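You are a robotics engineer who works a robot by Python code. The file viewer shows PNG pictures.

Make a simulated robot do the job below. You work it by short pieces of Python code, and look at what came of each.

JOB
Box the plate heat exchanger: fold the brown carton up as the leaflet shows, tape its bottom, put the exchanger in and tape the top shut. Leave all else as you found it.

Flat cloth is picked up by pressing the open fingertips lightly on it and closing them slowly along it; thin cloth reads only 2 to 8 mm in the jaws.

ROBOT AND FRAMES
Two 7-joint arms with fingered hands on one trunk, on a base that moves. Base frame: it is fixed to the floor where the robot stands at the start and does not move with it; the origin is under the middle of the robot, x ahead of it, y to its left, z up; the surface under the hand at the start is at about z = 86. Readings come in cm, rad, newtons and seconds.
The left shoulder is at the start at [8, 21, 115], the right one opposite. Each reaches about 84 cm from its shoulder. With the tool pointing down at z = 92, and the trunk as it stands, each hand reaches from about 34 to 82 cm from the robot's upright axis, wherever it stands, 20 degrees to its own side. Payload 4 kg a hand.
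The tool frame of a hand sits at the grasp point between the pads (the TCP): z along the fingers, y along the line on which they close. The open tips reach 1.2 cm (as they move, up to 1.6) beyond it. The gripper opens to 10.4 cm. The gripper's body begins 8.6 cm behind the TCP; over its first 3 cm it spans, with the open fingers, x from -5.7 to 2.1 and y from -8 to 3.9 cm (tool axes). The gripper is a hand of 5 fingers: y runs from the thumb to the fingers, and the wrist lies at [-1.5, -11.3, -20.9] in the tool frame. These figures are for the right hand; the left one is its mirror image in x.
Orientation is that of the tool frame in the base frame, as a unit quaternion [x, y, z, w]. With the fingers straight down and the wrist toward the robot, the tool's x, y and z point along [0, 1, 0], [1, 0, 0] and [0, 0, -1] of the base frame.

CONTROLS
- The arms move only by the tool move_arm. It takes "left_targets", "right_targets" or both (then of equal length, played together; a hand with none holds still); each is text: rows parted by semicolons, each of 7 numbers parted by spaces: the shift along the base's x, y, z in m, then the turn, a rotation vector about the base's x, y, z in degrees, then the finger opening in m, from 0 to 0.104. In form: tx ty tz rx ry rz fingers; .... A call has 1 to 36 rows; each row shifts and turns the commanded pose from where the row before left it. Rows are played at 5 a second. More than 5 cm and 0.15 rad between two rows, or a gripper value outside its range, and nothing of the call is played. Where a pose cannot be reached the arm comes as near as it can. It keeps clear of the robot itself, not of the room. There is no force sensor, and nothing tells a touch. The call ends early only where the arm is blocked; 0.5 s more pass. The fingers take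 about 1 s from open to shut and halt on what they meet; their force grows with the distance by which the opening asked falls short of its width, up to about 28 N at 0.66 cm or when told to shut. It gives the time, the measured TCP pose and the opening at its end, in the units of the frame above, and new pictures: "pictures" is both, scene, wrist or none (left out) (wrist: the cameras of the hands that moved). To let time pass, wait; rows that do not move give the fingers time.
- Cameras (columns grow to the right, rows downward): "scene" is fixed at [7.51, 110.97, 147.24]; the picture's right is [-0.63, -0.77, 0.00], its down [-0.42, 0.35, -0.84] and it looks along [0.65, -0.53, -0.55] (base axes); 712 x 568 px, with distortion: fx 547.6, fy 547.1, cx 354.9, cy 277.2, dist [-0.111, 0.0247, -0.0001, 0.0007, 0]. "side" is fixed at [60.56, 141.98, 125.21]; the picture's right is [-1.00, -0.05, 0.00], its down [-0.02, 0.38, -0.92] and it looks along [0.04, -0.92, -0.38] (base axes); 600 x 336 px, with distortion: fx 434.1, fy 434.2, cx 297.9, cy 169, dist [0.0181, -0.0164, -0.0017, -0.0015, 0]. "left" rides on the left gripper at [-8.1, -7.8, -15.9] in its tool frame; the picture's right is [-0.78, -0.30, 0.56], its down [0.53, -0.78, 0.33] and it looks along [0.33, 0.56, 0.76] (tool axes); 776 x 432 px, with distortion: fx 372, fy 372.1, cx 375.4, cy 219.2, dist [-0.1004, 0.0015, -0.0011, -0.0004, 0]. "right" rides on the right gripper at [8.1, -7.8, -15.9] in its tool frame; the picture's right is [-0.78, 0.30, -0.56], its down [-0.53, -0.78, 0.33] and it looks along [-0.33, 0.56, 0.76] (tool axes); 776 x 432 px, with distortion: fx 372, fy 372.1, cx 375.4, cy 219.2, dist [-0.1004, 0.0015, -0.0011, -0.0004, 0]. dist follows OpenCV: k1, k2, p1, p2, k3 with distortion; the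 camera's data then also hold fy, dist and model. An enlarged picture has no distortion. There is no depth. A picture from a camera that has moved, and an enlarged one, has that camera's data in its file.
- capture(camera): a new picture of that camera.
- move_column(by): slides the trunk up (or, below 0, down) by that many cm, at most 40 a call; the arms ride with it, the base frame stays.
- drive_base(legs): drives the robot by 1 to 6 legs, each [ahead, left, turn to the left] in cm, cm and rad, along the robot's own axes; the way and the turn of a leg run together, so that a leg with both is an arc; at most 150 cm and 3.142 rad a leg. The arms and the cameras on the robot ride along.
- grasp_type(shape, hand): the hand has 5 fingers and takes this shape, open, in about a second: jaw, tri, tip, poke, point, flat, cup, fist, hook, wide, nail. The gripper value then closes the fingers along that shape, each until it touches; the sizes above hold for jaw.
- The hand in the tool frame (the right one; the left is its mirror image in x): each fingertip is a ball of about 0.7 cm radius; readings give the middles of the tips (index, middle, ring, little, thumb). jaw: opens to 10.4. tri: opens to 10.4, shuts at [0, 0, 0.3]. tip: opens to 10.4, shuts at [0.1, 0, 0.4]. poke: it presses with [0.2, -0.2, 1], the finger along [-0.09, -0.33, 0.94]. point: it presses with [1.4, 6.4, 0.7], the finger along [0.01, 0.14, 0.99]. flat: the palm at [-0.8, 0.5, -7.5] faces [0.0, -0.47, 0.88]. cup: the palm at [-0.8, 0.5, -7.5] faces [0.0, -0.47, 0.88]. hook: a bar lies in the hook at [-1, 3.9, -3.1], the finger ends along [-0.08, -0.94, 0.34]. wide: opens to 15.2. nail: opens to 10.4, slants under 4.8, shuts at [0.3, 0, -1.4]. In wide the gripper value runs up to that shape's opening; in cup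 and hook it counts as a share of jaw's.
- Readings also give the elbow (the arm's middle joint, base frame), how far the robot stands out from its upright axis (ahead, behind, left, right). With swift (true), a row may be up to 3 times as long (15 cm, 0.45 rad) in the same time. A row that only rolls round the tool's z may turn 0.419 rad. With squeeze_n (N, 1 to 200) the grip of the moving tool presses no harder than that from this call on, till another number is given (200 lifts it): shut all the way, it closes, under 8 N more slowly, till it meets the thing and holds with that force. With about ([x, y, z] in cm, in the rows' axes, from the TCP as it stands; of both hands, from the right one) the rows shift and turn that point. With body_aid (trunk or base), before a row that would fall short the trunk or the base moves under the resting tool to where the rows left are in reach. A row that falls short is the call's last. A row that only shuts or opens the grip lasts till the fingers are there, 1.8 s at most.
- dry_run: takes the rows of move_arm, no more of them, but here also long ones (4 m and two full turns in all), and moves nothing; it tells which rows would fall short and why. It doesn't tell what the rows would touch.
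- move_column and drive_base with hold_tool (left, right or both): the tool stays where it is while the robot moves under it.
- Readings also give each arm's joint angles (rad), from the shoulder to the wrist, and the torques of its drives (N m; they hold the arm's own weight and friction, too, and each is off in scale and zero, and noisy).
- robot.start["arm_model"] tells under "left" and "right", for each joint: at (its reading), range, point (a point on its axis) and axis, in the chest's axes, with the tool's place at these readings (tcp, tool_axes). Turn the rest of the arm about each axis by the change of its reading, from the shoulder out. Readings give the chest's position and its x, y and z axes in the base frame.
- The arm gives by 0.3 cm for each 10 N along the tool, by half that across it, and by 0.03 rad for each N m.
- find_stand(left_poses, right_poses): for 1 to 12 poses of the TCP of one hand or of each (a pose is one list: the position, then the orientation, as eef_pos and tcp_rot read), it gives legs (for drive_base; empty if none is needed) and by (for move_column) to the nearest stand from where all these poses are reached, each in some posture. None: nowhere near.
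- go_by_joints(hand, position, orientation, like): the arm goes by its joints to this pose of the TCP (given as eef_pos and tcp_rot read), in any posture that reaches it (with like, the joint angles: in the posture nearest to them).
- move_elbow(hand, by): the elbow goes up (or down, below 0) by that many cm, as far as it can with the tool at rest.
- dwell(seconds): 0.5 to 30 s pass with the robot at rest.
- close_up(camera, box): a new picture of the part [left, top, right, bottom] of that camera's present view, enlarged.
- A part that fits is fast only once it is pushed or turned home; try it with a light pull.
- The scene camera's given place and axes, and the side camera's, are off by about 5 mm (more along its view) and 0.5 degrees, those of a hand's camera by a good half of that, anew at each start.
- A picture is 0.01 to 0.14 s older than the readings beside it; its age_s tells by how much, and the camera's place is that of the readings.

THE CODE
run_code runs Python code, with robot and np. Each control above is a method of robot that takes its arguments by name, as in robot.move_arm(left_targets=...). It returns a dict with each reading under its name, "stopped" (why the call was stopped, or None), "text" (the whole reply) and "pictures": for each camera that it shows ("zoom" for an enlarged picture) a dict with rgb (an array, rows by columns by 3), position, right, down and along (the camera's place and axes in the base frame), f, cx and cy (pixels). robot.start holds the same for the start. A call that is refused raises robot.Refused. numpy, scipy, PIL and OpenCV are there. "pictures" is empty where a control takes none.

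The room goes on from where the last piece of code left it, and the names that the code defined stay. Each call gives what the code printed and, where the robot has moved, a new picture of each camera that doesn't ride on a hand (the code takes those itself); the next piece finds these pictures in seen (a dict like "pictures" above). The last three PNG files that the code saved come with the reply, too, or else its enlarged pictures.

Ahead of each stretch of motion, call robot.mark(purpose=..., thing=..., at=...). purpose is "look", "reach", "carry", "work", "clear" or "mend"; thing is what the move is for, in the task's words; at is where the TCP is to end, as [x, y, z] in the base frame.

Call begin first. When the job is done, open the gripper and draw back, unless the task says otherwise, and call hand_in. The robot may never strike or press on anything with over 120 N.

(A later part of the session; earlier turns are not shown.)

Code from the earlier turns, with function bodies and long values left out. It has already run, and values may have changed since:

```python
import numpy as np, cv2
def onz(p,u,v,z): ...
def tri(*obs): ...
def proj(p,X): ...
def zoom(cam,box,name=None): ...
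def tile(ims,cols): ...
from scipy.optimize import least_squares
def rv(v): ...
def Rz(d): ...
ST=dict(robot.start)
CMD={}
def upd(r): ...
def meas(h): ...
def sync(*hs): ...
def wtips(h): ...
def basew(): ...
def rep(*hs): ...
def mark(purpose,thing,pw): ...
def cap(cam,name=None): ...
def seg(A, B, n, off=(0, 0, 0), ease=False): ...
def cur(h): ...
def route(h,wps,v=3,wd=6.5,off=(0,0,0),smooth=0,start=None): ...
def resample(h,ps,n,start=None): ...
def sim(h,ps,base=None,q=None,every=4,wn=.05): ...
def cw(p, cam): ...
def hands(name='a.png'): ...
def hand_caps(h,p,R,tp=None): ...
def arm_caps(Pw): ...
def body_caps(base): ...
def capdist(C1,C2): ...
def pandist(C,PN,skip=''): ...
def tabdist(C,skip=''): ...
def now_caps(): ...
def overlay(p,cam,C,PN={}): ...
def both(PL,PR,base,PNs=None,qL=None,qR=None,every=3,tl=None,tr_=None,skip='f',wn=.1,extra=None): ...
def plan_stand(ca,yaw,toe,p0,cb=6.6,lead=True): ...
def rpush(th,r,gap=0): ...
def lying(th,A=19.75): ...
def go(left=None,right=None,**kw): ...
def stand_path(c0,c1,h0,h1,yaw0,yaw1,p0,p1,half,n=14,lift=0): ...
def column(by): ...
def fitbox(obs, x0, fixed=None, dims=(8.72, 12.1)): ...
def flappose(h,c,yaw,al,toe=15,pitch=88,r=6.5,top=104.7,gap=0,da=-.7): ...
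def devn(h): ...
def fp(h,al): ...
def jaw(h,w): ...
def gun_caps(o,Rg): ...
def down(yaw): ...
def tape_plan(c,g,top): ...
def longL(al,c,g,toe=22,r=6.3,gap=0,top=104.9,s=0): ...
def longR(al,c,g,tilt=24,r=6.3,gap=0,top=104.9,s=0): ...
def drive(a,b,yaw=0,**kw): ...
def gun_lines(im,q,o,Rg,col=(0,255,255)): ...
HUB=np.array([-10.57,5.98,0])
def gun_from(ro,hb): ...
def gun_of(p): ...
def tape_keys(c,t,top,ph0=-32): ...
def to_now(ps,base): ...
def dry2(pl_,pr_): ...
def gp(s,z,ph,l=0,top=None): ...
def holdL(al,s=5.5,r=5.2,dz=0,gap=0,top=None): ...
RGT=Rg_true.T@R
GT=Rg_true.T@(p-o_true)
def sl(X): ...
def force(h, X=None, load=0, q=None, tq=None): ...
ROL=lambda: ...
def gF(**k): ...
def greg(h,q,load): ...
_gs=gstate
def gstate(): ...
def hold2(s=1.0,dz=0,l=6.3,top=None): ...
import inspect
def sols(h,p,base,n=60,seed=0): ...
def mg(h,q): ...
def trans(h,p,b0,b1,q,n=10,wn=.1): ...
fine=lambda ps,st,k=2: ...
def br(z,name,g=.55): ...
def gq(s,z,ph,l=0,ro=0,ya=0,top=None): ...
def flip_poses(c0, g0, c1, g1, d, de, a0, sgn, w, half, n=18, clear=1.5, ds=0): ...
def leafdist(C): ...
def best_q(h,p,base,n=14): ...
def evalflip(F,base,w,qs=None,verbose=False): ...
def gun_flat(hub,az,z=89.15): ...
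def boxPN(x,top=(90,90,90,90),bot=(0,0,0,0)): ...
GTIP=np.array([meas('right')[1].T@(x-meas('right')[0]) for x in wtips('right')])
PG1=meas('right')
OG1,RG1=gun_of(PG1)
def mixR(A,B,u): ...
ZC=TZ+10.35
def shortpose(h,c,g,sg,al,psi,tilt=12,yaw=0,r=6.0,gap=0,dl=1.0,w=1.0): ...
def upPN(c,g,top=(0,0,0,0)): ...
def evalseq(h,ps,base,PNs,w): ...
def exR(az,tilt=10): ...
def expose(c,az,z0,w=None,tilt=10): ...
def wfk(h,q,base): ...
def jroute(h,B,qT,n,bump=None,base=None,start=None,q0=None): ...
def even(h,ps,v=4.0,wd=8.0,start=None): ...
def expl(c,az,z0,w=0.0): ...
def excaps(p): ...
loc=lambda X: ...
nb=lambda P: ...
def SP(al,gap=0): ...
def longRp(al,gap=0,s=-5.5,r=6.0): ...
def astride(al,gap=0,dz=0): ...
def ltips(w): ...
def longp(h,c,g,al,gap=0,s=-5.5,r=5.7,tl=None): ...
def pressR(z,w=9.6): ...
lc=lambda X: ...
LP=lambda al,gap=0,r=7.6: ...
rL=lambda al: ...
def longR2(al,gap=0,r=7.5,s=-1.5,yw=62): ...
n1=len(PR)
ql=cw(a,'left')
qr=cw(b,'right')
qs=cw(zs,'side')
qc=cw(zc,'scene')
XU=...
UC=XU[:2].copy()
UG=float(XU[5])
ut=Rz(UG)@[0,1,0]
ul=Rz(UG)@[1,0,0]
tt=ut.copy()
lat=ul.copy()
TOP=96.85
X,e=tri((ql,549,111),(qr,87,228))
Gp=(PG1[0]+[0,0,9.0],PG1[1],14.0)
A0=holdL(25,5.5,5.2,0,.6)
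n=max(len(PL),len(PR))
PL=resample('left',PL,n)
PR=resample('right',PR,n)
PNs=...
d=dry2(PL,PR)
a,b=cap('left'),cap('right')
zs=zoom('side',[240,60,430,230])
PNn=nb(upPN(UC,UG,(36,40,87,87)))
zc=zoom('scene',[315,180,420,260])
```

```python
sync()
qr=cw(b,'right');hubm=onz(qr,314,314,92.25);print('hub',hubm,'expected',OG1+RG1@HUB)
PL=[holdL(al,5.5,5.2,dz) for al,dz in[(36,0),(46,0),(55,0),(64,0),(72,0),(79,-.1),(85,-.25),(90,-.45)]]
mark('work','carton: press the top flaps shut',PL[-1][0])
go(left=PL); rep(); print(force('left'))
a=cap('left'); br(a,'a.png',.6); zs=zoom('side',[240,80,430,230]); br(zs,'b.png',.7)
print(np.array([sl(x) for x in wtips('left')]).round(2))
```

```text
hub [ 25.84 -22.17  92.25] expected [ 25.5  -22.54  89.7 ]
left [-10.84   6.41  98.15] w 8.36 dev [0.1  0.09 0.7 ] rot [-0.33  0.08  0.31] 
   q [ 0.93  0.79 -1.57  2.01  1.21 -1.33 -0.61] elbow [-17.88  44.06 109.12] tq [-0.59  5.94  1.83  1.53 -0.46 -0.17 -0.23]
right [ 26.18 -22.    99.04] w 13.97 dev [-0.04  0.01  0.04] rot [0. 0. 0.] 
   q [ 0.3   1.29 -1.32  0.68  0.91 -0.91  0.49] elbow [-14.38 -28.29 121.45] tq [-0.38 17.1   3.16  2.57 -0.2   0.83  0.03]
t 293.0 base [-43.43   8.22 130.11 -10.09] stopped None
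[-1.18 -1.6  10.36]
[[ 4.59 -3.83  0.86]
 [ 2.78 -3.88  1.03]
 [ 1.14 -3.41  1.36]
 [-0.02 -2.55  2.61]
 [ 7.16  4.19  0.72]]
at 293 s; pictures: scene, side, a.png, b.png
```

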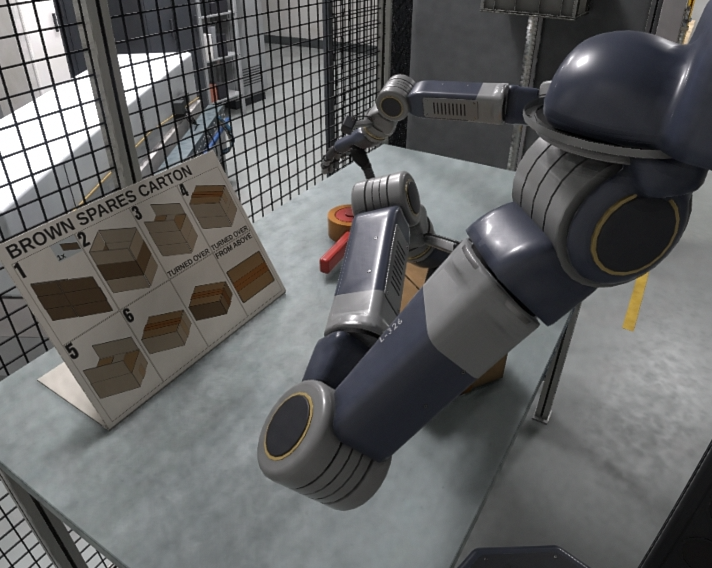

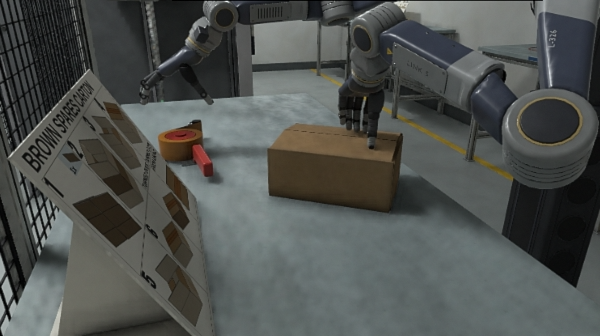

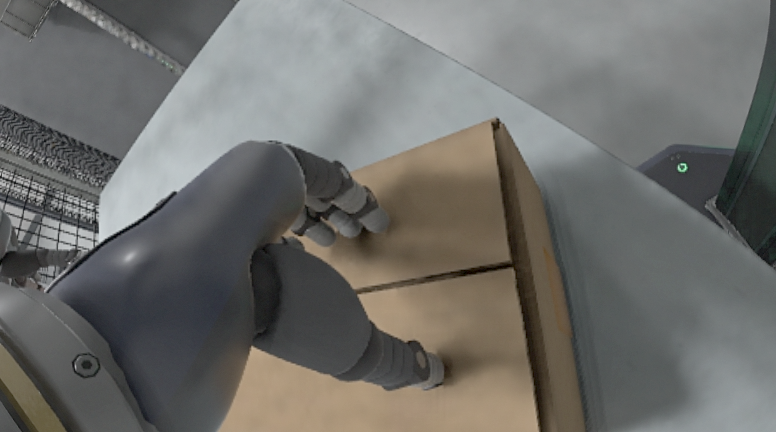

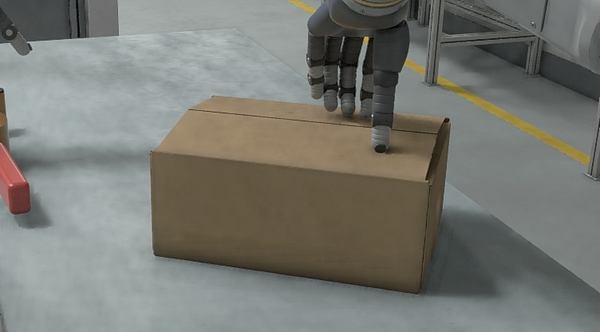

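```python
mark('reach','tape gun',PG1[0])
m0=meas('left');r=upd(robot.move_column(by=-8.3,hold_tool='left')); print(r['stopped'])
CMD['right']=meas('right'); rep(); print('left moved',meas('left')[0]-m0[0],force('left'))
cl=cur('left');Pg=(np.r_[PG1[0][:2],89.65],PG1[1],13.2)
go(left=[(cl[0]-[0,0,.2],cl[1],cl[2]),(cl[0]-[0,0,.4],cl[1],cl[2])],right=seg(cur('right'),Pg,2)); rep()
b=cap('right');br(b,'a.png',.7);zs=zoom('side',[135,90,245,190]);br(zs,'b.png',.8);print(force('left'),force('right'))
```

```text
None
left [-10.86   6.34  98.11] w 4.77 dev [0.08 0.01 0.66] rot [-0.22  0.05  0.31] 
   q [ 0.78  0.97 -1.32  2.08  1.4  -1.46 -0.42] elbow [-12.76  43.12 104.41] tq [-0.18  6.36  1.84  1.73 -0.19 -0.1  -0.03]
right [ 26.12 -22.03  90.81] w 13.97 dev [0. 0. 0.] rot [0. 0. 0.] 
   q [ 0.31  1.3  -1.35  0.69  0.93 -0.9   0.5 ] elbow [-14.87 -28.83 113.2 ] tq [ 0.03 16.36  3.8   2.58 -0.26  0.96  0.05]
t 295.0 base [-43.35   8.22 121.83 -10.09] stopped None
left moved [-0.02 -0.08 -0.04] [-0.23 -1.84  8.19]
left [-10.85   6.29  97.73] w 4.93 dev [ 0.09 -0.03  0.68] rot [-0.22  0.05  0.31] 
   q [ 0.78  0.96 -1.32  2.08  1.39 -1.45 -0.43] elbow [-13.01  43.34 104.34] tq [-0.24  6.27  1.82  1.85 -0.19 -0.21 -0.07]
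right [ 26.31 -21.65  89.67] w 13.15 dev [0.08 0.12 0.02] rot [-0.02  0.26 -0.32] 
   q [ 0.28  1.28 -1.34  0.64  0.94 -0.88  0.48] elbow [-14.43 -28.24 112.87] tq [-0.19 16.23  3.27  2.97 -0.29  0.92  0.  ]
t 296.1 base [-43.37   8.24 121.83 -10.09] stopped None
[-0.14 -2.23  8.31] [-1.43  0.07  1.49]
at 296 s; pictures: scene, side, a.png, b.png
```

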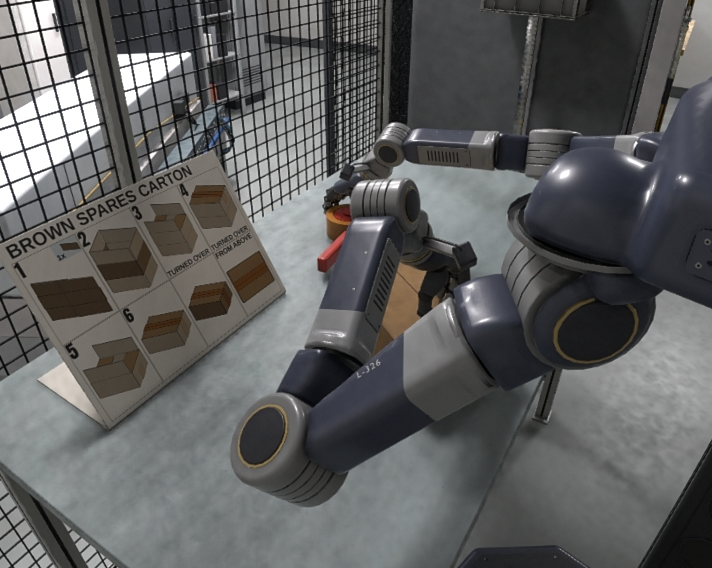

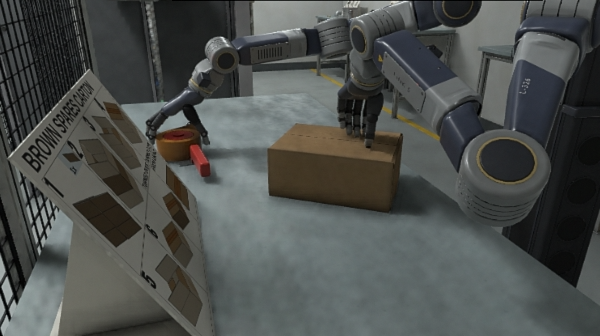

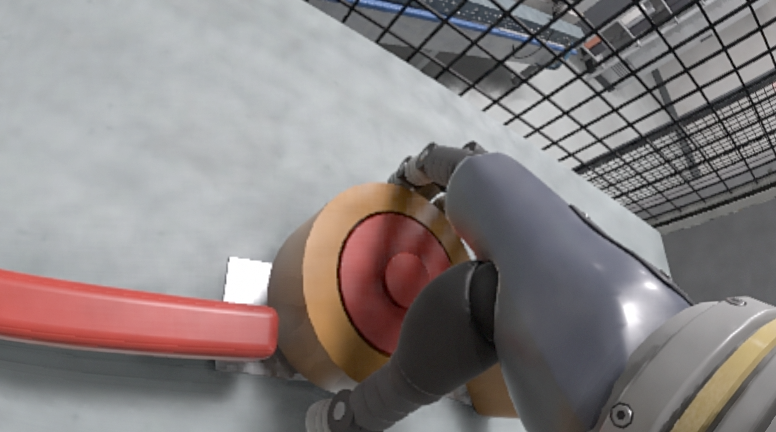

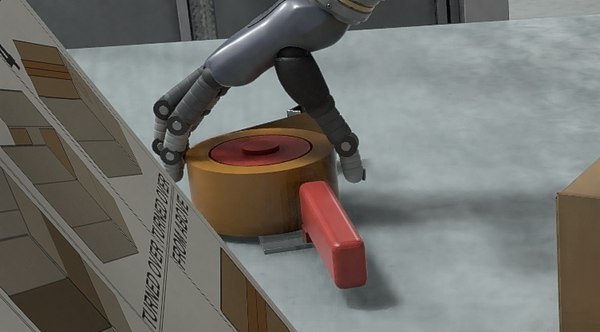

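```python
c=cur('right'); go(right=[(c[0],c[1],0.0)],squeeze_n=200); rep(); print(force('right'))
b=cap('right'); MG=meas('right')
zs=zoom('side',[145,105,235,185]);qs=cw(zs,'side');qr=cw(b,'right');og,Rg=gun_of(MG)
gun_lines(br(zs,None,.8),qs,og,Rg).save('b.png'); gun_lines(br(b,None,.7),qr,og,Rg).save('a.png')
print(np.array([sl(x) for x in wtips('left')]).round(2)); print(og)
```

```text
left [-10.86   6.29  97.73] w 5.01 dev [ 0.08 -0.03  0.68] rot [-0.22  0.05  0.31] 
   q [ 0.78  0.96 -1.33  2.08  1.39 -1.45 -0.43] elbow [-13.01  43.34 104.34] tq [-0.23  6.54  1.69  1.89 -0.01 -0.2  -0.07]
right [ 26.32 -21.64  89.72] w 10.35 dev [0.08 0.13 0.07] rot [-0.02  0.26 -0.16] 
   q [ 0.28  1.28 -1.34  0.64  0.94 -0.88  0.48] elbow [-14.43 -28.24 112.87] tq [-0.19 15.78  2.83  2.94 -0.27  0.94  0.13]
t 298.1 base [-43.4    8.25 121.83 -10.09] stopped None
[-2.38 -0.12  2.81]
[[ 4.78 -3.23  0.45]
 [ 3.41 -2.51  0.56]
 [ 1.6  -2.31  0.87]
 [ 0.2  -1.95  2.07]
 [ 6.53  2.91  0.68]]
[ 22.24 -34.08  89.42]
at 298 s; pictures: scene, side, b.png, a.png
```

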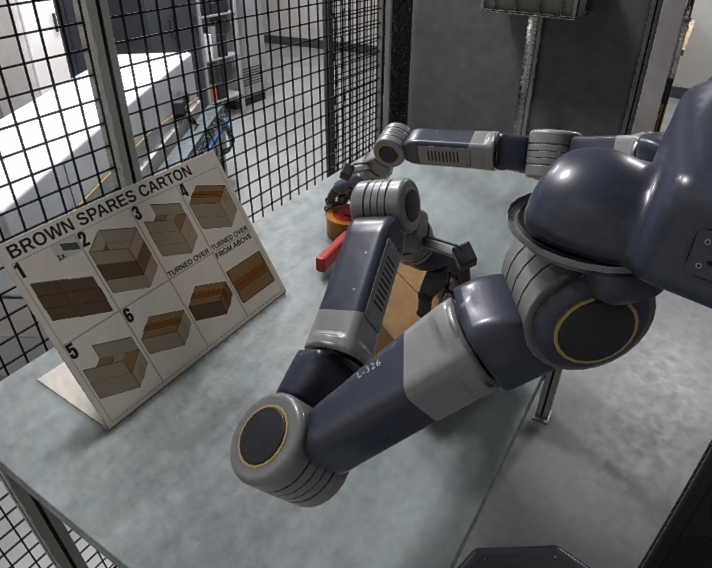

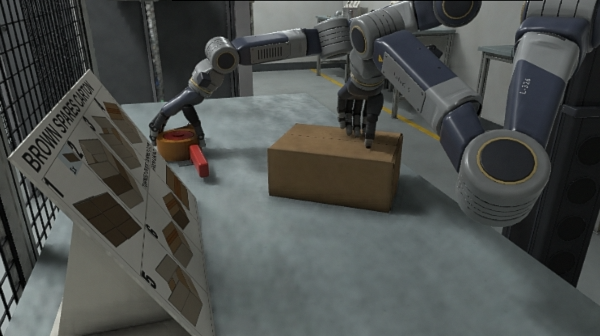

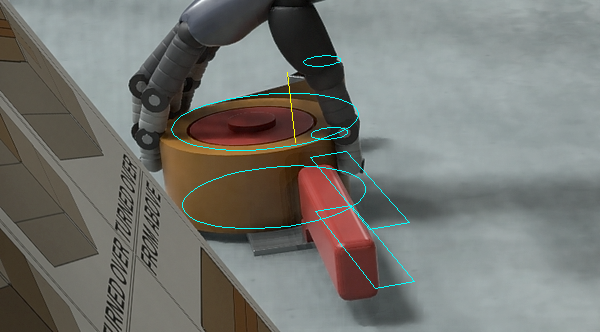

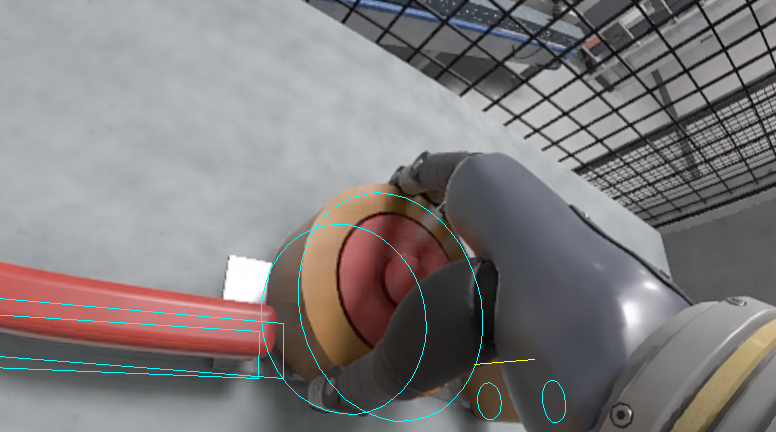

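```python
c=cur('right');Ps=gp(-16,-3.6,-28)
PR=route('right',[(c[0]+[-.3,0,2.5],c[1],0.0,1.3),(c[0]+[-2,2,9],mixR(c[1],Ps[1],.15),0.0),(Ps[0]+[2,-3,4],mixR(c[1],Ps[1],.8),0.0),Ps],v=3.5,wd=7,smooth=2)
PNc=upPN(UC,UG,(90,90,90,90))
fr,oL,oR=both([cur('left')]*len(PR),PR,basew(),PNc,every=2,tl=jaw('left',5),tr_=GTIP,skip='',extra=lambda i:gun_caps(*gun_of(PR[i])))
print([leafdist(gun_caps(*gun_of(p))+hand_caps('right',*p[:2],GTIP)) for p in PR][::3])
d=dry2(None,PR);print(d)
if d.startswith('every'):
    mark('carry','tape gun: to the far end wall of the carton',Ps[0])
    go(right=PR); rep()
    og,Rg=gun_of(meas('right'))
    zs=zoom('side',[160,20,320,200]);qs=cw(zs,'side');gun_lines(br(zs,None,.8),qs,og,Rg).save('b.png')
    zc=zoom('scene',[270,130,430,320]);qc=cw(zc,'scene');gun_lines(br(zc,None,.8),qc,og,Rg).save('c.png')
    a,b=cap('left'),cap('right');tile([gun_lines(br(a,None,.7),cw(a,'left'),og,Rg),br(b,None,.7)],1).save('a.png')
```

```text
0 L 0.50(j4) R 0.63(j4) LR (22.9, 'fa') body (15.2, 'cb') tab (1.9, 'r') boxL [('t0', (-0.7, 'f'))] boxR [('w2', (13.4, 'g'))]
2 L 0.50(j4) R 0.71(j4) LR (24.3, 'fa') body (15.2, 'cb') tab (4.4, 'c') boxL [('t0', (-0.7, 'f'))] boxR [('w2', (12.9, 'g'))]
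4 L 0.50(j4) R 0.79(j4) LR (25.2, 'pg') body (15.2, 'cb') tab (6.2, 'c') boxL [('t0', (-0.7, 'f'))] boxR [('w2', (13.6, 'g'))]
6 L 0.50(j4) R 0.85(j4) LR (25.8, 'pg') body (15.2, 'cb') tab (6.0, 'c') boxL [('t0', (-0.7, 'f'))] boxR [('w1', (16.1, 'g'))]
8 L 0.50(j4) R 0.84(j6) LR (27.2, 'pg') body (15.2, 'cb') tab (5.5, 'c') boxL [('t0', (-0.7, 'f'))] boxR [('w2', (17.5, 'f'))]
10 L 0.50(j4) R 0.84(j6) LR (26.2, 'ff') body (15.2, 'cb') tab (5.5, 'c') boxL [('t0', (-0.7, 'f'))] boxR [('w0', (15.4, 'c'))]
12 L 0.50(j4) R 0.85(j6) LR (24.8, 'fc') body (15.2, 'cb') tab (6.1, 'c') boxL [('t0', (-0.7, 'f'))] boxR [('w0', (12.0, 'c'))]
14 L 0.50(j4) R 0.88(j6) LR (21.2, 'fc') body (15.2, 'cb') tab (7.1, 'c') boxL [('t0', (-0.7, 'f'))] boxR [('w2', (9.0, 'c'))]
16 L 0.50(j4) R 0.95(j6) LR (18.4, 'fc') body (15.2, 'cb') tab (7.2, 'c') boxL [('t0', (-0.7, 'f'))] boxR [('w2', (6.3, 'c'))]
18 L 0.50(j4) R 1.03(j6) LR (16.3, 'fc') body (15.2, 'cb') tab (6.3, 'c') boxL [('t0', (-0.7, 'f'))] boxR [('w2', (3.8, 'c'))]
19 L 0.50(j4) R 1.08(j6) LR (15.3, 'fc') body (15.2, 'cb') tab (5.6, 'f') boxL [('t0', (-0.7, 'f'))] boxR [('w2', (2.7, 'c'))]
[(9.3, 'g'), (10.1, 'g'), (11.5, 'g'), (13.2, 'g'), (15.8, 'g'), (17.3, 'r'), (15.2, 'r')]
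every row is in reach
left [-10.86   6.28  97.69] w 5.04 dev [ 0.09 -0.04  0.64] rot [-0.22  0.05  0.31] 
   q [ 0.78  0.96 -1.32  2.08  1.39 -1.45 -0.43] elbow [-13.01  43.34 104.34] tq [-0.23  6.33  1.8   1.73 -0.02 -0.03 -0.13]
right [ 17.1  -11.09  99.76] w 10.45 dev [ 0.12 -0.18 -0.1 ] rot [0.45 0.22 0.07] 
   q [ 0.73  0.71 -0.98  1.45  1.12 -0.89  1.81] elbow [-29.25 -29.29  98.34] tq [-0.02 13.11  4.98  7.54  1.06  1.86  0.07]
t 302.6 base [-43.38   8.21 121.8  -10.09] stopped None
at 303 s; pictures: scene, side, b.png, c.png, a.png
```

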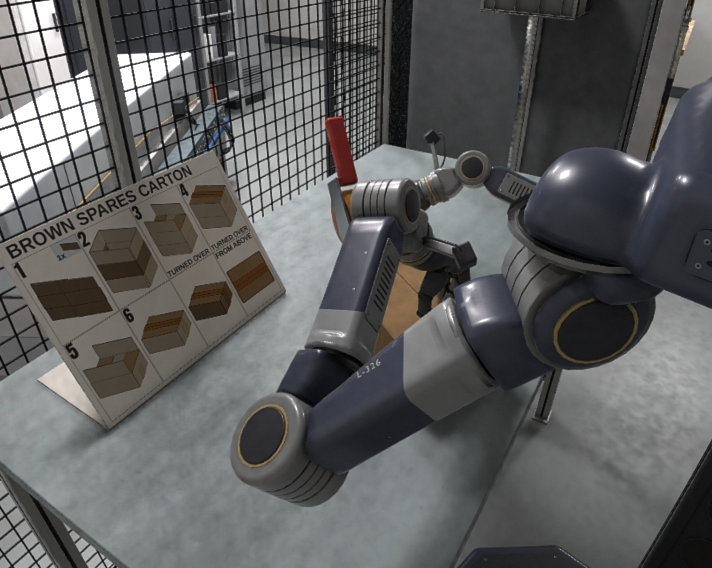

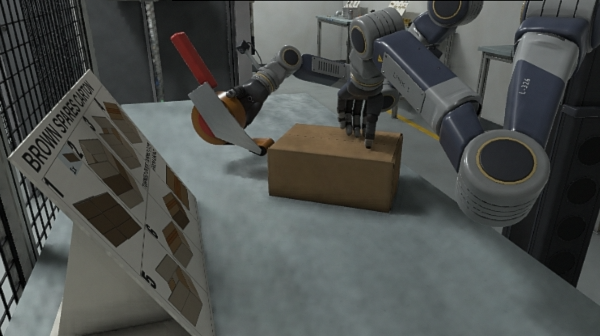

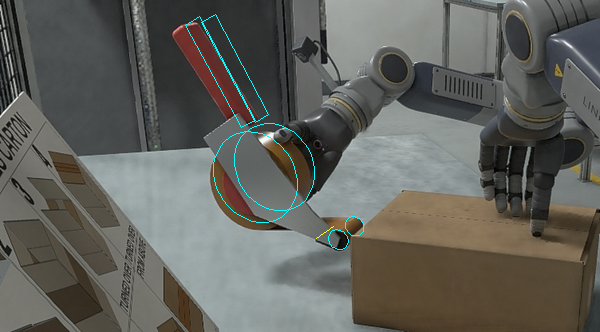

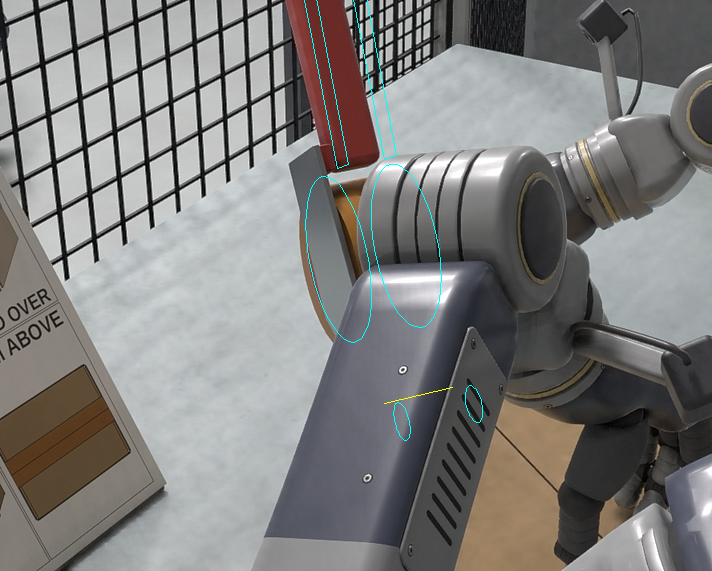

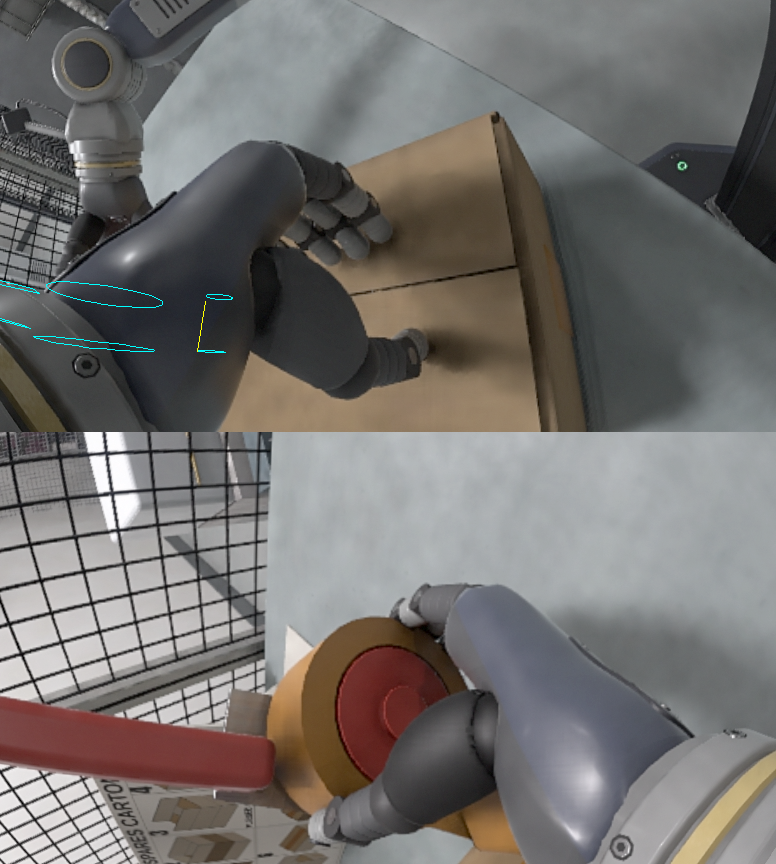

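```python
z1=zoom('side',[225,120,295,170]);q1=cw(z1,'side');br(z1,'b.png',.75)
z2=zoom('side',[150,25,290,160]);q2=cw(z2,'side');br(z2,'c.png',.75)
z3=zoom('right',[200,150,520,400]);q3=cw(z3,'right');br(z3,'a.png',.7)
```

```text
at 303 s; pictures: b.png, c.png, a.png
```

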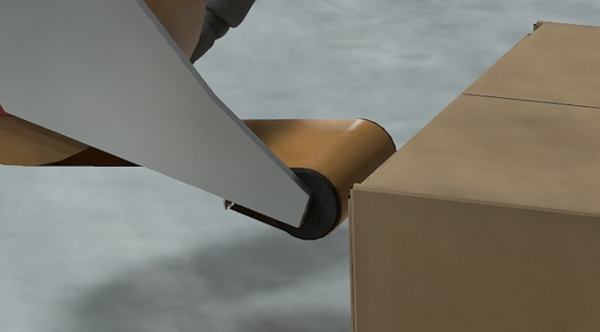

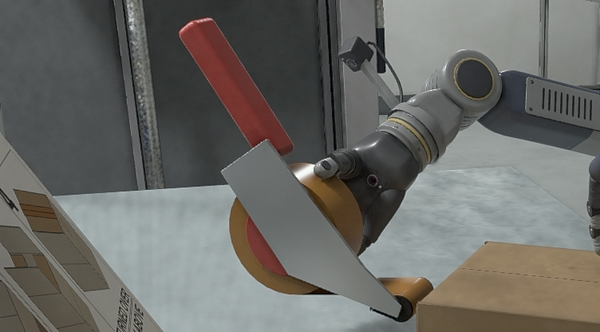

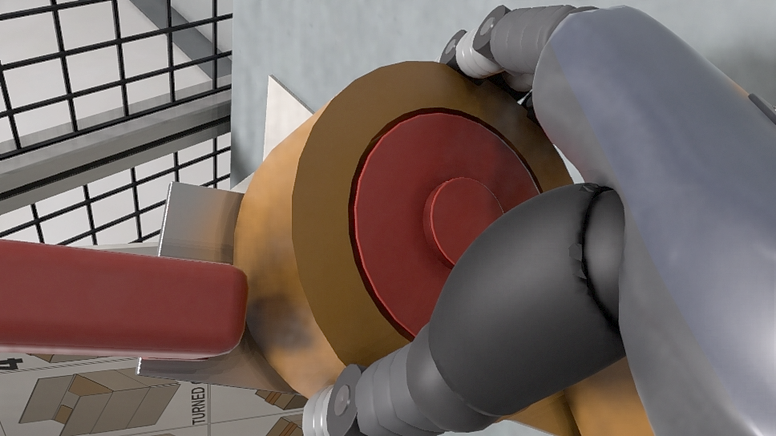

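```python
M=meas('right');og,Rg=gun_of(M)
D_,e1=tri((q2,221,171),(q3,170,182),(qc,289,166));E_,e2=tri((q2,266,141),(q3,137,373));print(Rg.T@(D_-og),e1,Rg.T@(E_-og),e2)
obsg=[(q1,307,204,(0,0,-2.5)),(q1,362,154,(0,0,2.5)),(q1,309,197,(-.27,-.45,-3.05)),(q1,299,227,(.49,.48,-3.05)),(q2,288,274,(-7.48,7.6,-3.05)),(q3,467,224,(HUB[0],HUB[1],3.1))]
def resg(x):
    o=og+x[:3];R=Rg@rv(x[3:6]);r=[]
    for q_,u,v,l in obsg:
        X=o+R@np.array(l);r+=list((proj(q_,X)[0]-[u,v])*((X-q_['position'])@q_['along'])/q_['f'])
    r+=[(R.T@(D_-o))[2]+3.05,(R.T@(E_-o))[2]+3.05,x[3]*.1,x[4]*.1];return r
s=least_squares(resg,np.zeros(6));print(s.x,np.round(s.fun,2))
o=og+s.x[:3];R=Rg@rv(s.x[3:6]);print('roller',sl(o),'was',sl(og),'axis',R[:,2]@tt,R[2,2])
GT_old,RGT_old=GT.copy(),RGT.copy();GT=R.T@(M[0]-o);RGT=R.T@M[1];print(GT,RGT)
gun_lines(br(z1,None,.75),q1,o,R).save('b.png');gun_lines(br(z2,None,.75),q2,o,R).save('c.png');gun_lines(br(z3,None,.7),q3,o,R).save('a.png')
print('seam far end',sl(onz(q1,463,94,TOP-.2)),'corner',sl(onz(q1,350,192,TOP-.5)),sl(onz(q1,533,27,TOP-.5)))
ql=cw(a,'left');print('seam near',sl(onz(ql,515,267,TOP-.2)),sl(onz(ql,353,294,TOP-.2)))
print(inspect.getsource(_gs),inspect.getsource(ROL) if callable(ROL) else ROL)
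```

```text
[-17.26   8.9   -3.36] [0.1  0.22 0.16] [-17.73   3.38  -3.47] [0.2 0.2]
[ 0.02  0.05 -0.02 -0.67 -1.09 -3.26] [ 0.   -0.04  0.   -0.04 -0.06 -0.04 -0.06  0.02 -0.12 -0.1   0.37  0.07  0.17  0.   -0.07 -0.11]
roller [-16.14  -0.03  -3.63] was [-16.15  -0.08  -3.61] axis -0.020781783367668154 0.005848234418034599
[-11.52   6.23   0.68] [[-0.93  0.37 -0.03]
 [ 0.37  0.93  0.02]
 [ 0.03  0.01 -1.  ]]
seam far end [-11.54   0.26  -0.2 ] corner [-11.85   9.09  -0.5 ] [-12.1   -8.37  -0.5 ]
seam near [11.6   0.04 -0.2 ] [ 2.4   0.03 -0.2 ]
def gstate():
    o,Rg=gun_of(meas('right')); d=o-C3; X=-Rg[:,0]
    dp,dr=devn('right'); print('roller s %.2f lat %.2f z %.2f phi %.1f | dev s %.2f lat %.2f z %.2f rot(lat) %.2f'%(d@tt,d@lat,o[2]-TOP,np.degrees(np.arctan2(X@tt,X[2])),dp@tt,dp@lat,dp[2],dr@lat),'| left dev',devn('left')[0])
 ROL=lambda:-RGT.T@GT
at 303 s; pictures: b.png, c.png, a.png
```

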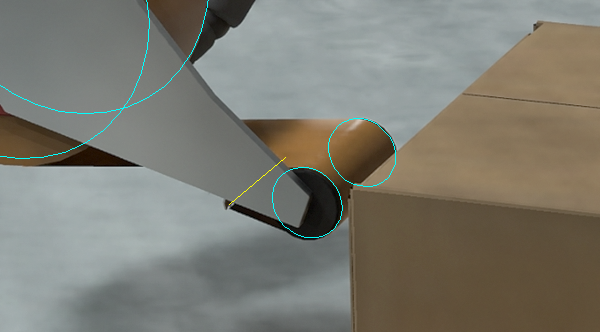

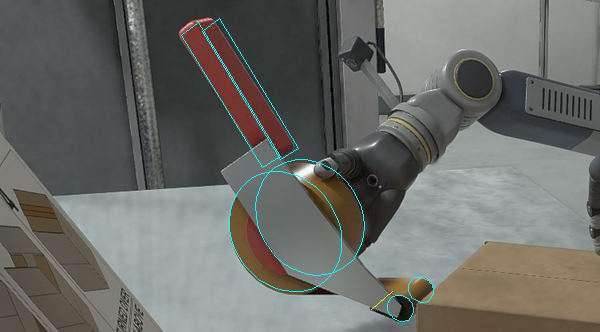

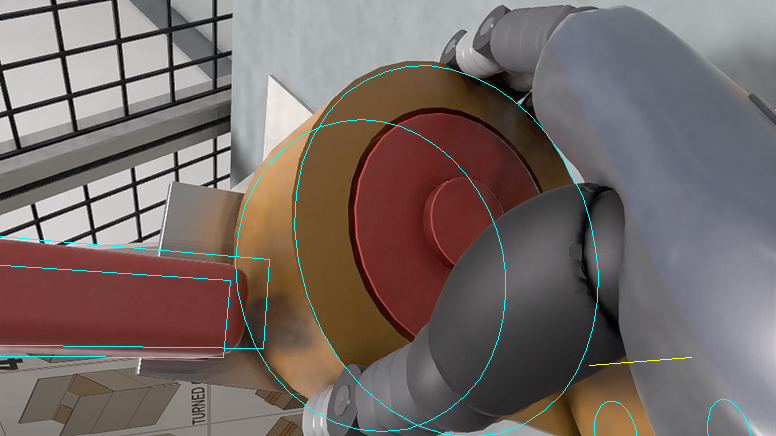

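```python
c=cur('right');dp=meas('right')[0]-c[0];CMD['right']=meas('right')
cl=cur('left');L2=(cl[0]-[0,0,.3],cl[1],cl[2])
PR=[gp(-15,-4.2,-28,.1),gp(-13.9,-4.6,-28,.1),gp(-13.3,-4.6,-28,.1),gp(-12.85,-4.6,-28,.1)]
mark('work','tape gun: anchor the tape on the far end wall',PR[-1][0])
go(left=[L2]*4,right=PR); gstate()
z1=zoom('side',[225,110,305,180]);br(z1,'b.png',.75); print(np.array([sl(x) for x in wtips('left')]).round(2))
```

```text
roller s -13.29 lat -0.00 z -4.80 phi -26.7 | dev s -0.27 lat -0.18 z 0.05 rot(lat) -1.31 | left dev [0.14 0.1  0.74]
   F roller [-8.75  0.07  0.54] F left [-1.66 -2.65 13.67]
[[ 4.86 -3.02  0.39]
 [ 3.43 -2.37  0.32]
 [ 1.62 -2.17  0.62]
 [ 0.22 -1.82  1.82]
 [ 6.65  3.15  0.43]]
at 304 s; pictures: scene, side, b.png
```

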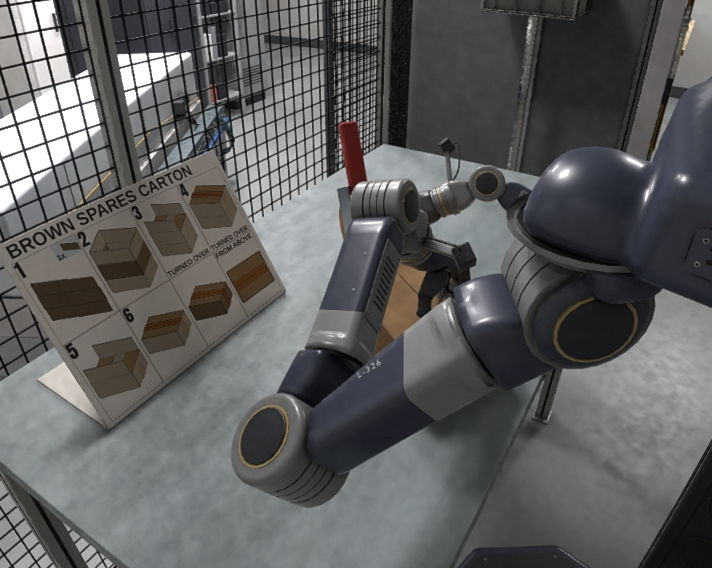

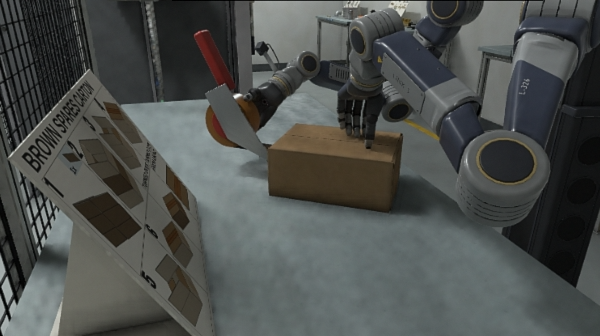

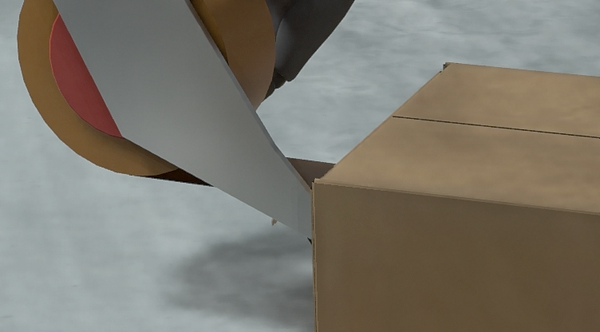

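```python
K=[(-12.87,-3.7,-28),(-12.87,-2.8,-27.5),(-12.87,-1.9,-27),(-12.85,-1.1,-26),(-12.75,-.45,-24),(-12.45,.05,-22),(-12.0,.32,-19),(-11.3,.35,-16),(-10.5,.35,-13),(-9.6,.35,-10),(-8.6,.35,-7),(-7.5,.38,-4)]
PR=[gp(*k,.15) for k in K];print(dry2(None,PR))
mark('work','tape gun: roll the tape up the far wall and along the top seam',PR[-1][0])
go(right=PR); gstate()
z1=zoom('side',[255,95,355,175]);br(z1,'b.png',.75); a,b=hands('a.png')
```

```text
every row is in reach
roller s -7.60 lat 0.04 z 0.52 phi -4.2 | dev s -0.15 lat -0.04 z 0.12 rot(lat) 0.21 | left dev [0.05 0.12 0.78]
   F roller [-0.15  1.1   2.55] F left [-0.5  -3.24 13.  ]
at 307 s; pictures: scene, side, b.png, a.png
```

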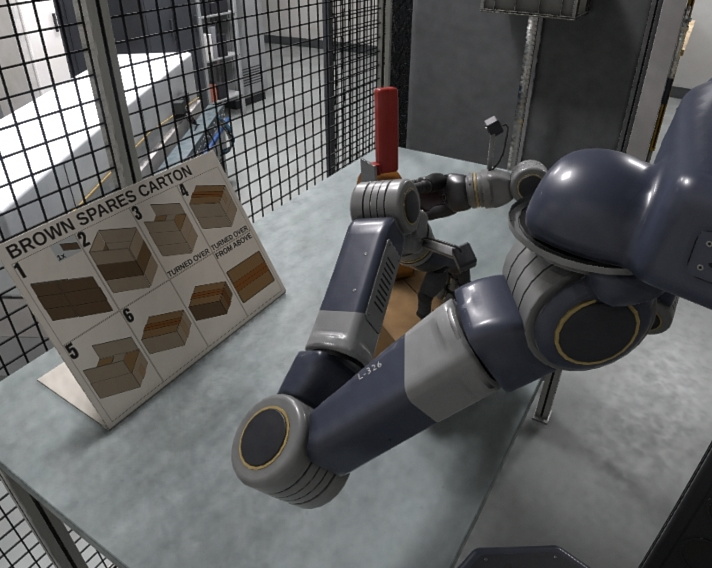

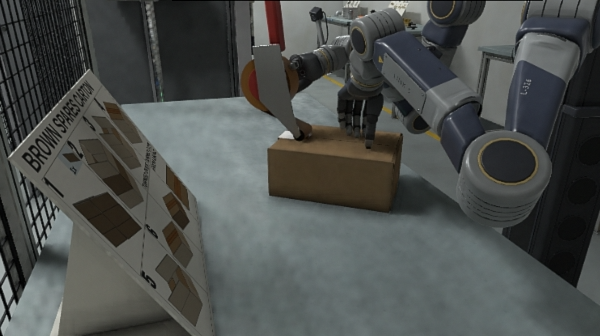

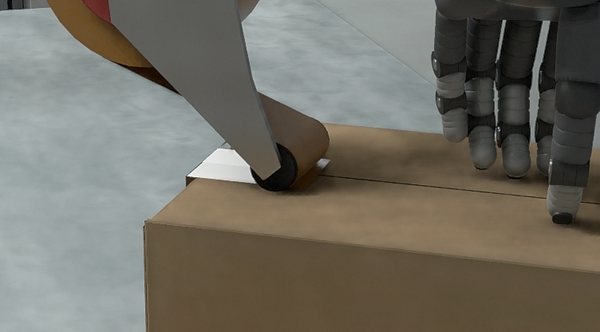

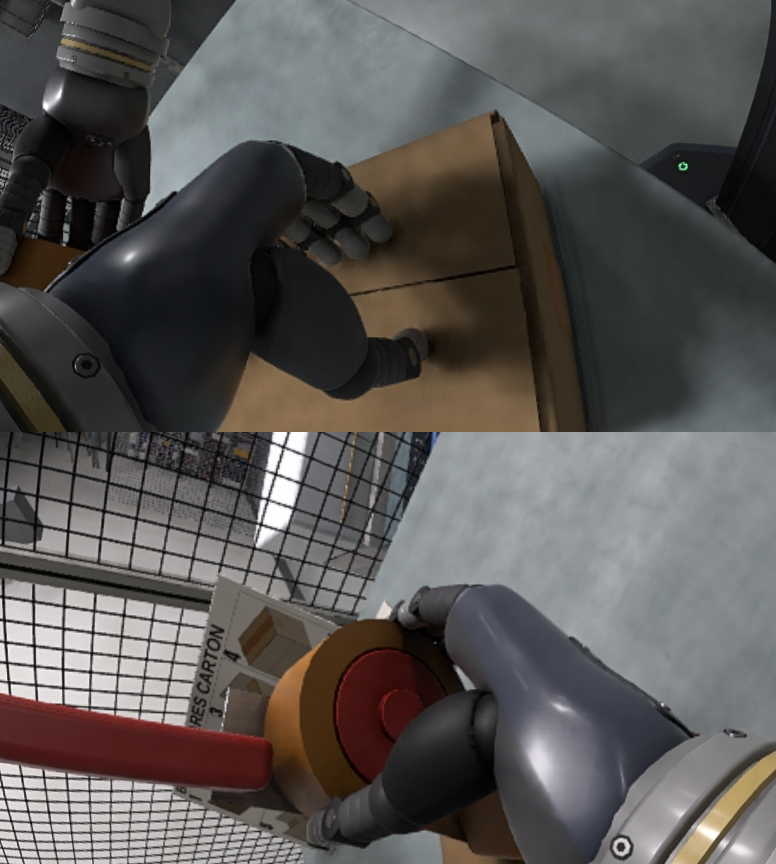

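```python
K=[(-7.5,.05,-4),(-6.6,-.03,-2.5),(-5.7,-.03,-1),(-4.8,-.03,.5),(-3.9,-.03,2)]
PR=[gp(*k,.15) for k in K]
fr,oL,oR=both([cur('left')]*len(PR),PR,basew(),{},every=4,tl=jaw('left',5),tr_=GTIP,extra=lambda i:gun_caps(*gun_of(PR[i])))
go(right=PR); gstate()
z1=zoom('side',[265,110,335,155]);br(z1,'b.png',1.2); a,b=hands('a.png')
```

```text
0 L 0.50(j4) R 0.50(j4) LR (6.1, 'fc') body (15.4, 'cb') tab (8.7, 'a') boxL [] boxR []
4 L 0.50(j4) R 0.37(j4) LR (2.6, 'fc') body (8.7, 'ab') tab (9.5, 'f') boxL [] boxR []
roller s -3.55 lat 0.21 z 0.40 phi 1.4 | dev s 0.23 lat 0.00 z 0.37 rot(lat) 0.62 | left dev [0.05 0.16 0.77]
   F roller [-1.15 -0.77  9.45] F left [ 0.13 -4.12 12.02]
at 308 s; pictures: scene, side, b.png, a.png
```

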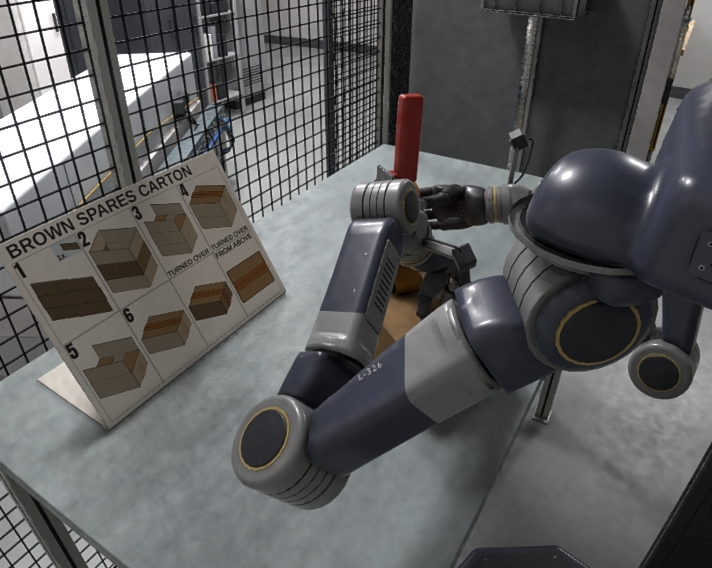

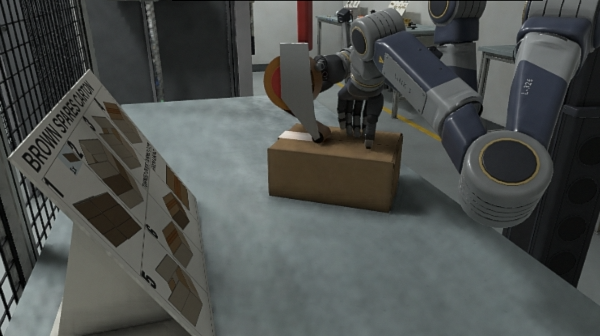

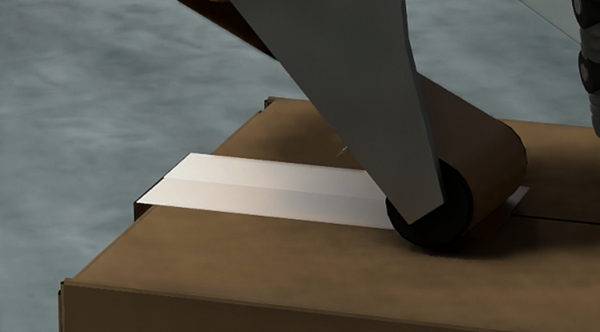

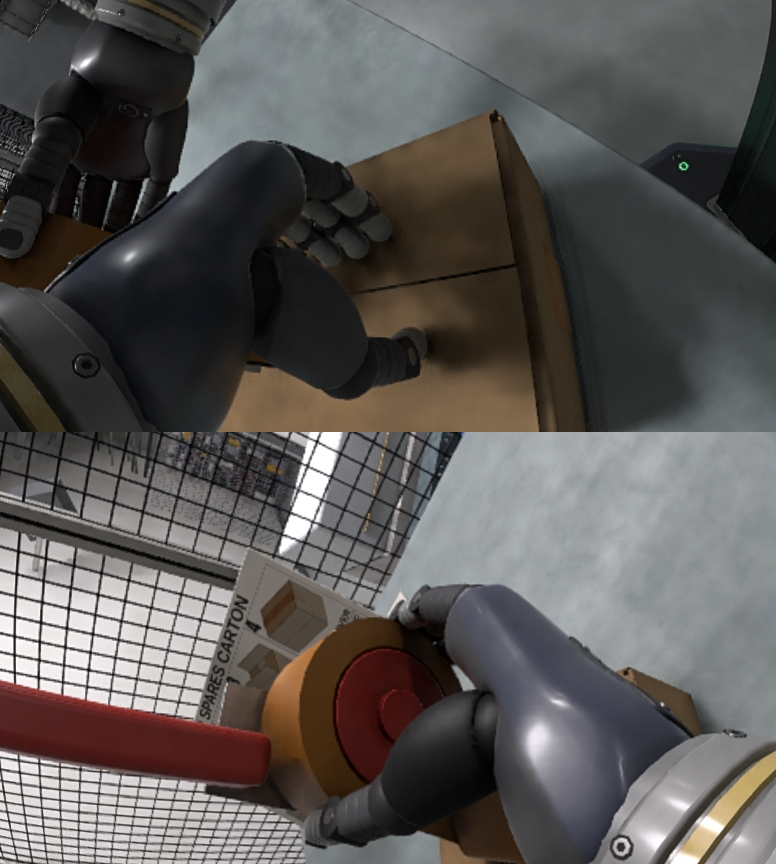

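```python
cl=cur('left');H2=hold2(2,-.9)
PL=route('left',[(cl[0]+[0,0,2.2],cl[1],5.0,1.3),(H2[0]+[0,0,2.6]-lat*1.5,H2[1],5.0,2.8),(H2[0]+[0,0,1.1],H2[1],5.0,1.5),H2+(.6,)],smooth=1)
fr,oL,oR=both(PL,[cur('right')]*len(PL),basew(),{},every=2,tl=jaw('left',5),tr_=GTIP,extra=lambda i:gun_caps(*gun_of(cur('right'))))
print(dry2(PL,None))
bN=np.array(basew());qR0=np.array(ST['right_joint angles'])
TK2=[(-3.9,1,2),(0,1,12),(3,1,19),(6,1,25),(9,1,32),(12,1,42),(13.3,-.5,52),(13.3,-3,54),(13.3,-5.5,52),(13.5,-5.7,43),(13.6,-5.7,35)]
T2=[gp(*k) for k in TK2];T2=fine(T2[1:],T2[0],2)
for b2 in([-62.4,20.6,121.8,-29.7],[-62,17,121.8,-27],[-62,14,121.8,-25],[-60,14,121.8,-30]):
    b2=np.array(b2)
    for wn in(.02,.1):
        o2=trans('right',cur('right'),bN,b2,qR0,12,wn);o3=sim('right',T2,b2,o2[-1][0],0,wn);oL2=trans('left',H2,bN,b2,oL[-1][0],8,wn);Q=np.array([x[0] for x in o2+o3])
        C=[hand_caps('right',*T2[i][:2],GTIP)+arm_caps(o3[i][3])+gun_caps(*gun_of(T2[i])) for i in(10,13,15)]
        print(b2,'err %.1f'%max(x[1]+x[2]/3 for x in o2+o3+oL2),'mg %.2f'%min(mg('right',q)[0] for q in Q),'j2min %.2f'%Q[:,1].min(),Q[11],Q[-5],'L %.2f'%min(mg('left',x[0])[0] for x in oL2),oL2[-1][0][3].round(2),min(capdist([c for c in C_ if c[3]!='u'],body_caps(b2)) for C_ in C),min(tabdist([c for c in C_ if c[3]!='c']) for C_ in C))
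print(qR0,ST['right_elbow'])
```

```text
0 L 0.50(j4) R 0.37(j4) LR (3.1, 'fc') body (7.2, 'ab') tab (9.5, 'c') boxL [] boxR []
2 L 0.57(j4) R 0.37(j4) LR (3.1, 'fr') body (8.0, 'ab') tab (9.5, 'c') boxL [] boxR []
4 L 0.53(j6) R 0.37(j4) LR (2.8, 'fr') body (8.4, 'ab') tab (9.5, 'c') boxL [] boxR []
6 L 0.48(j6) R 0.37(j4) LR (4.1, 'fc') body (8.7, 'ab') tab (9.5, 'c') boxL [] boxR []
8 L 0.50(j6) R 0.37(j4) LR (4.3, 'fc') body (8.8, 'ab') tab (9.2, 'f') boxL [] boxR []
9 L 0.51(j6) R 0.37(j4) LR (4.2, 'fc') body (8.9, 'ab') tab (8.6, 'f') boxL [] boxR []
every row is in reach
[-62.4  20.6 121.8 -29.7] err 0.0 mg 0.44 j2min 0.16 [ 0.2   1.05 -1.08  1.03  1.59 -0.37  1.14] [ 0.99  0.44 -1.97  1.7   0.45  0.38  1.1 ] L 0.49 0.98 (16.3, 'gb') (10.1, 'w')
[-62.4  20.6 121.8 -29.7] err 0.0 mg 0.44 j2min 0.15 [ 0.16  1.   -0.97  1.03  1.5  -0.43  1.14] [ 0.93  0.51 -1.97  1.7   0.67  0.42  0.93] L 0.48 0.98 (16.3, 'gb') (10.1, 'w')
[-62.   17.  121.8 -27. ] err 0.0 mg 0.43 j2min 0.15 [ 0.25  1.03 -1.15  1.16  1.27 -0.32  1.49] [ 1.23  0.28 -2.13  1.73  0.24  0.32  1.15] L 0.45 0.99 (15.2, 'gb') (10.1, 'w')
[-62.   17.  121.8 -27. ] err 0.0 mg 0.44 j2min 0.14 [ 0.2   0.96 -1.    1.16  1.22 -0.4   1.42] [ 1.07  0.36 -2.06  1.73  0.57  0.36  0.88] L 0.45 0.99 (15.2, 'gb') (10.1, 'w')
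[-62.   14.  121.8 -25. ] err 0.0 mg 0.26 j2min 0.12 [ 0.24  0.98 -1.11  1.22  1.   -0.35  1.71] [ 1.39  0.19 -2.3   1.73  0.24  0.3   1.05] L 0.42 0.97 (13.9, 'ab') (10.1, 'w')
[-62.   14.  121.8 -25. ] err 0.0 mg 0.42 j2min 0.11 [ 0.19  0.91 -0.96  1.22  0.99 -0.41  1.59] [ 1.1   0.29 -2.11  1.73  0.66  0.36  0.72] L 0.41 0.97 (14.3, 'ab') (10.1, 'w')
[-60.   14.  121.8 -30. ] err 0.0 mg 0.25 j2min 0.13 [ 0.16  0.99 -1.13  1.22  1.01 -0.34  1.72] [ 1.32  0.2  -2.31  1.74  0.22  0.3   1.07] L 0.43 1.17 (12.2, 'gb') (10.1, 'w')
[-60.   14.  121.8 -30. ] err 0.0 mg 0.42 j2min 0.12 [ 0.11  0.91 -0.98  1.22  1.01 -0.41  1.6 ] [ 1.04  0.29 -2.13  1.74  0.63  0.35  0.75] L 0.43 1.17 (12.2, 'gb') (10.1, 'w')
[ 1.21 -0.18 -1.31  2.22  0.53 -0.95  1.28] [24.91, 36.18, 92.51]
at 308 s; pictures: scene, side
```

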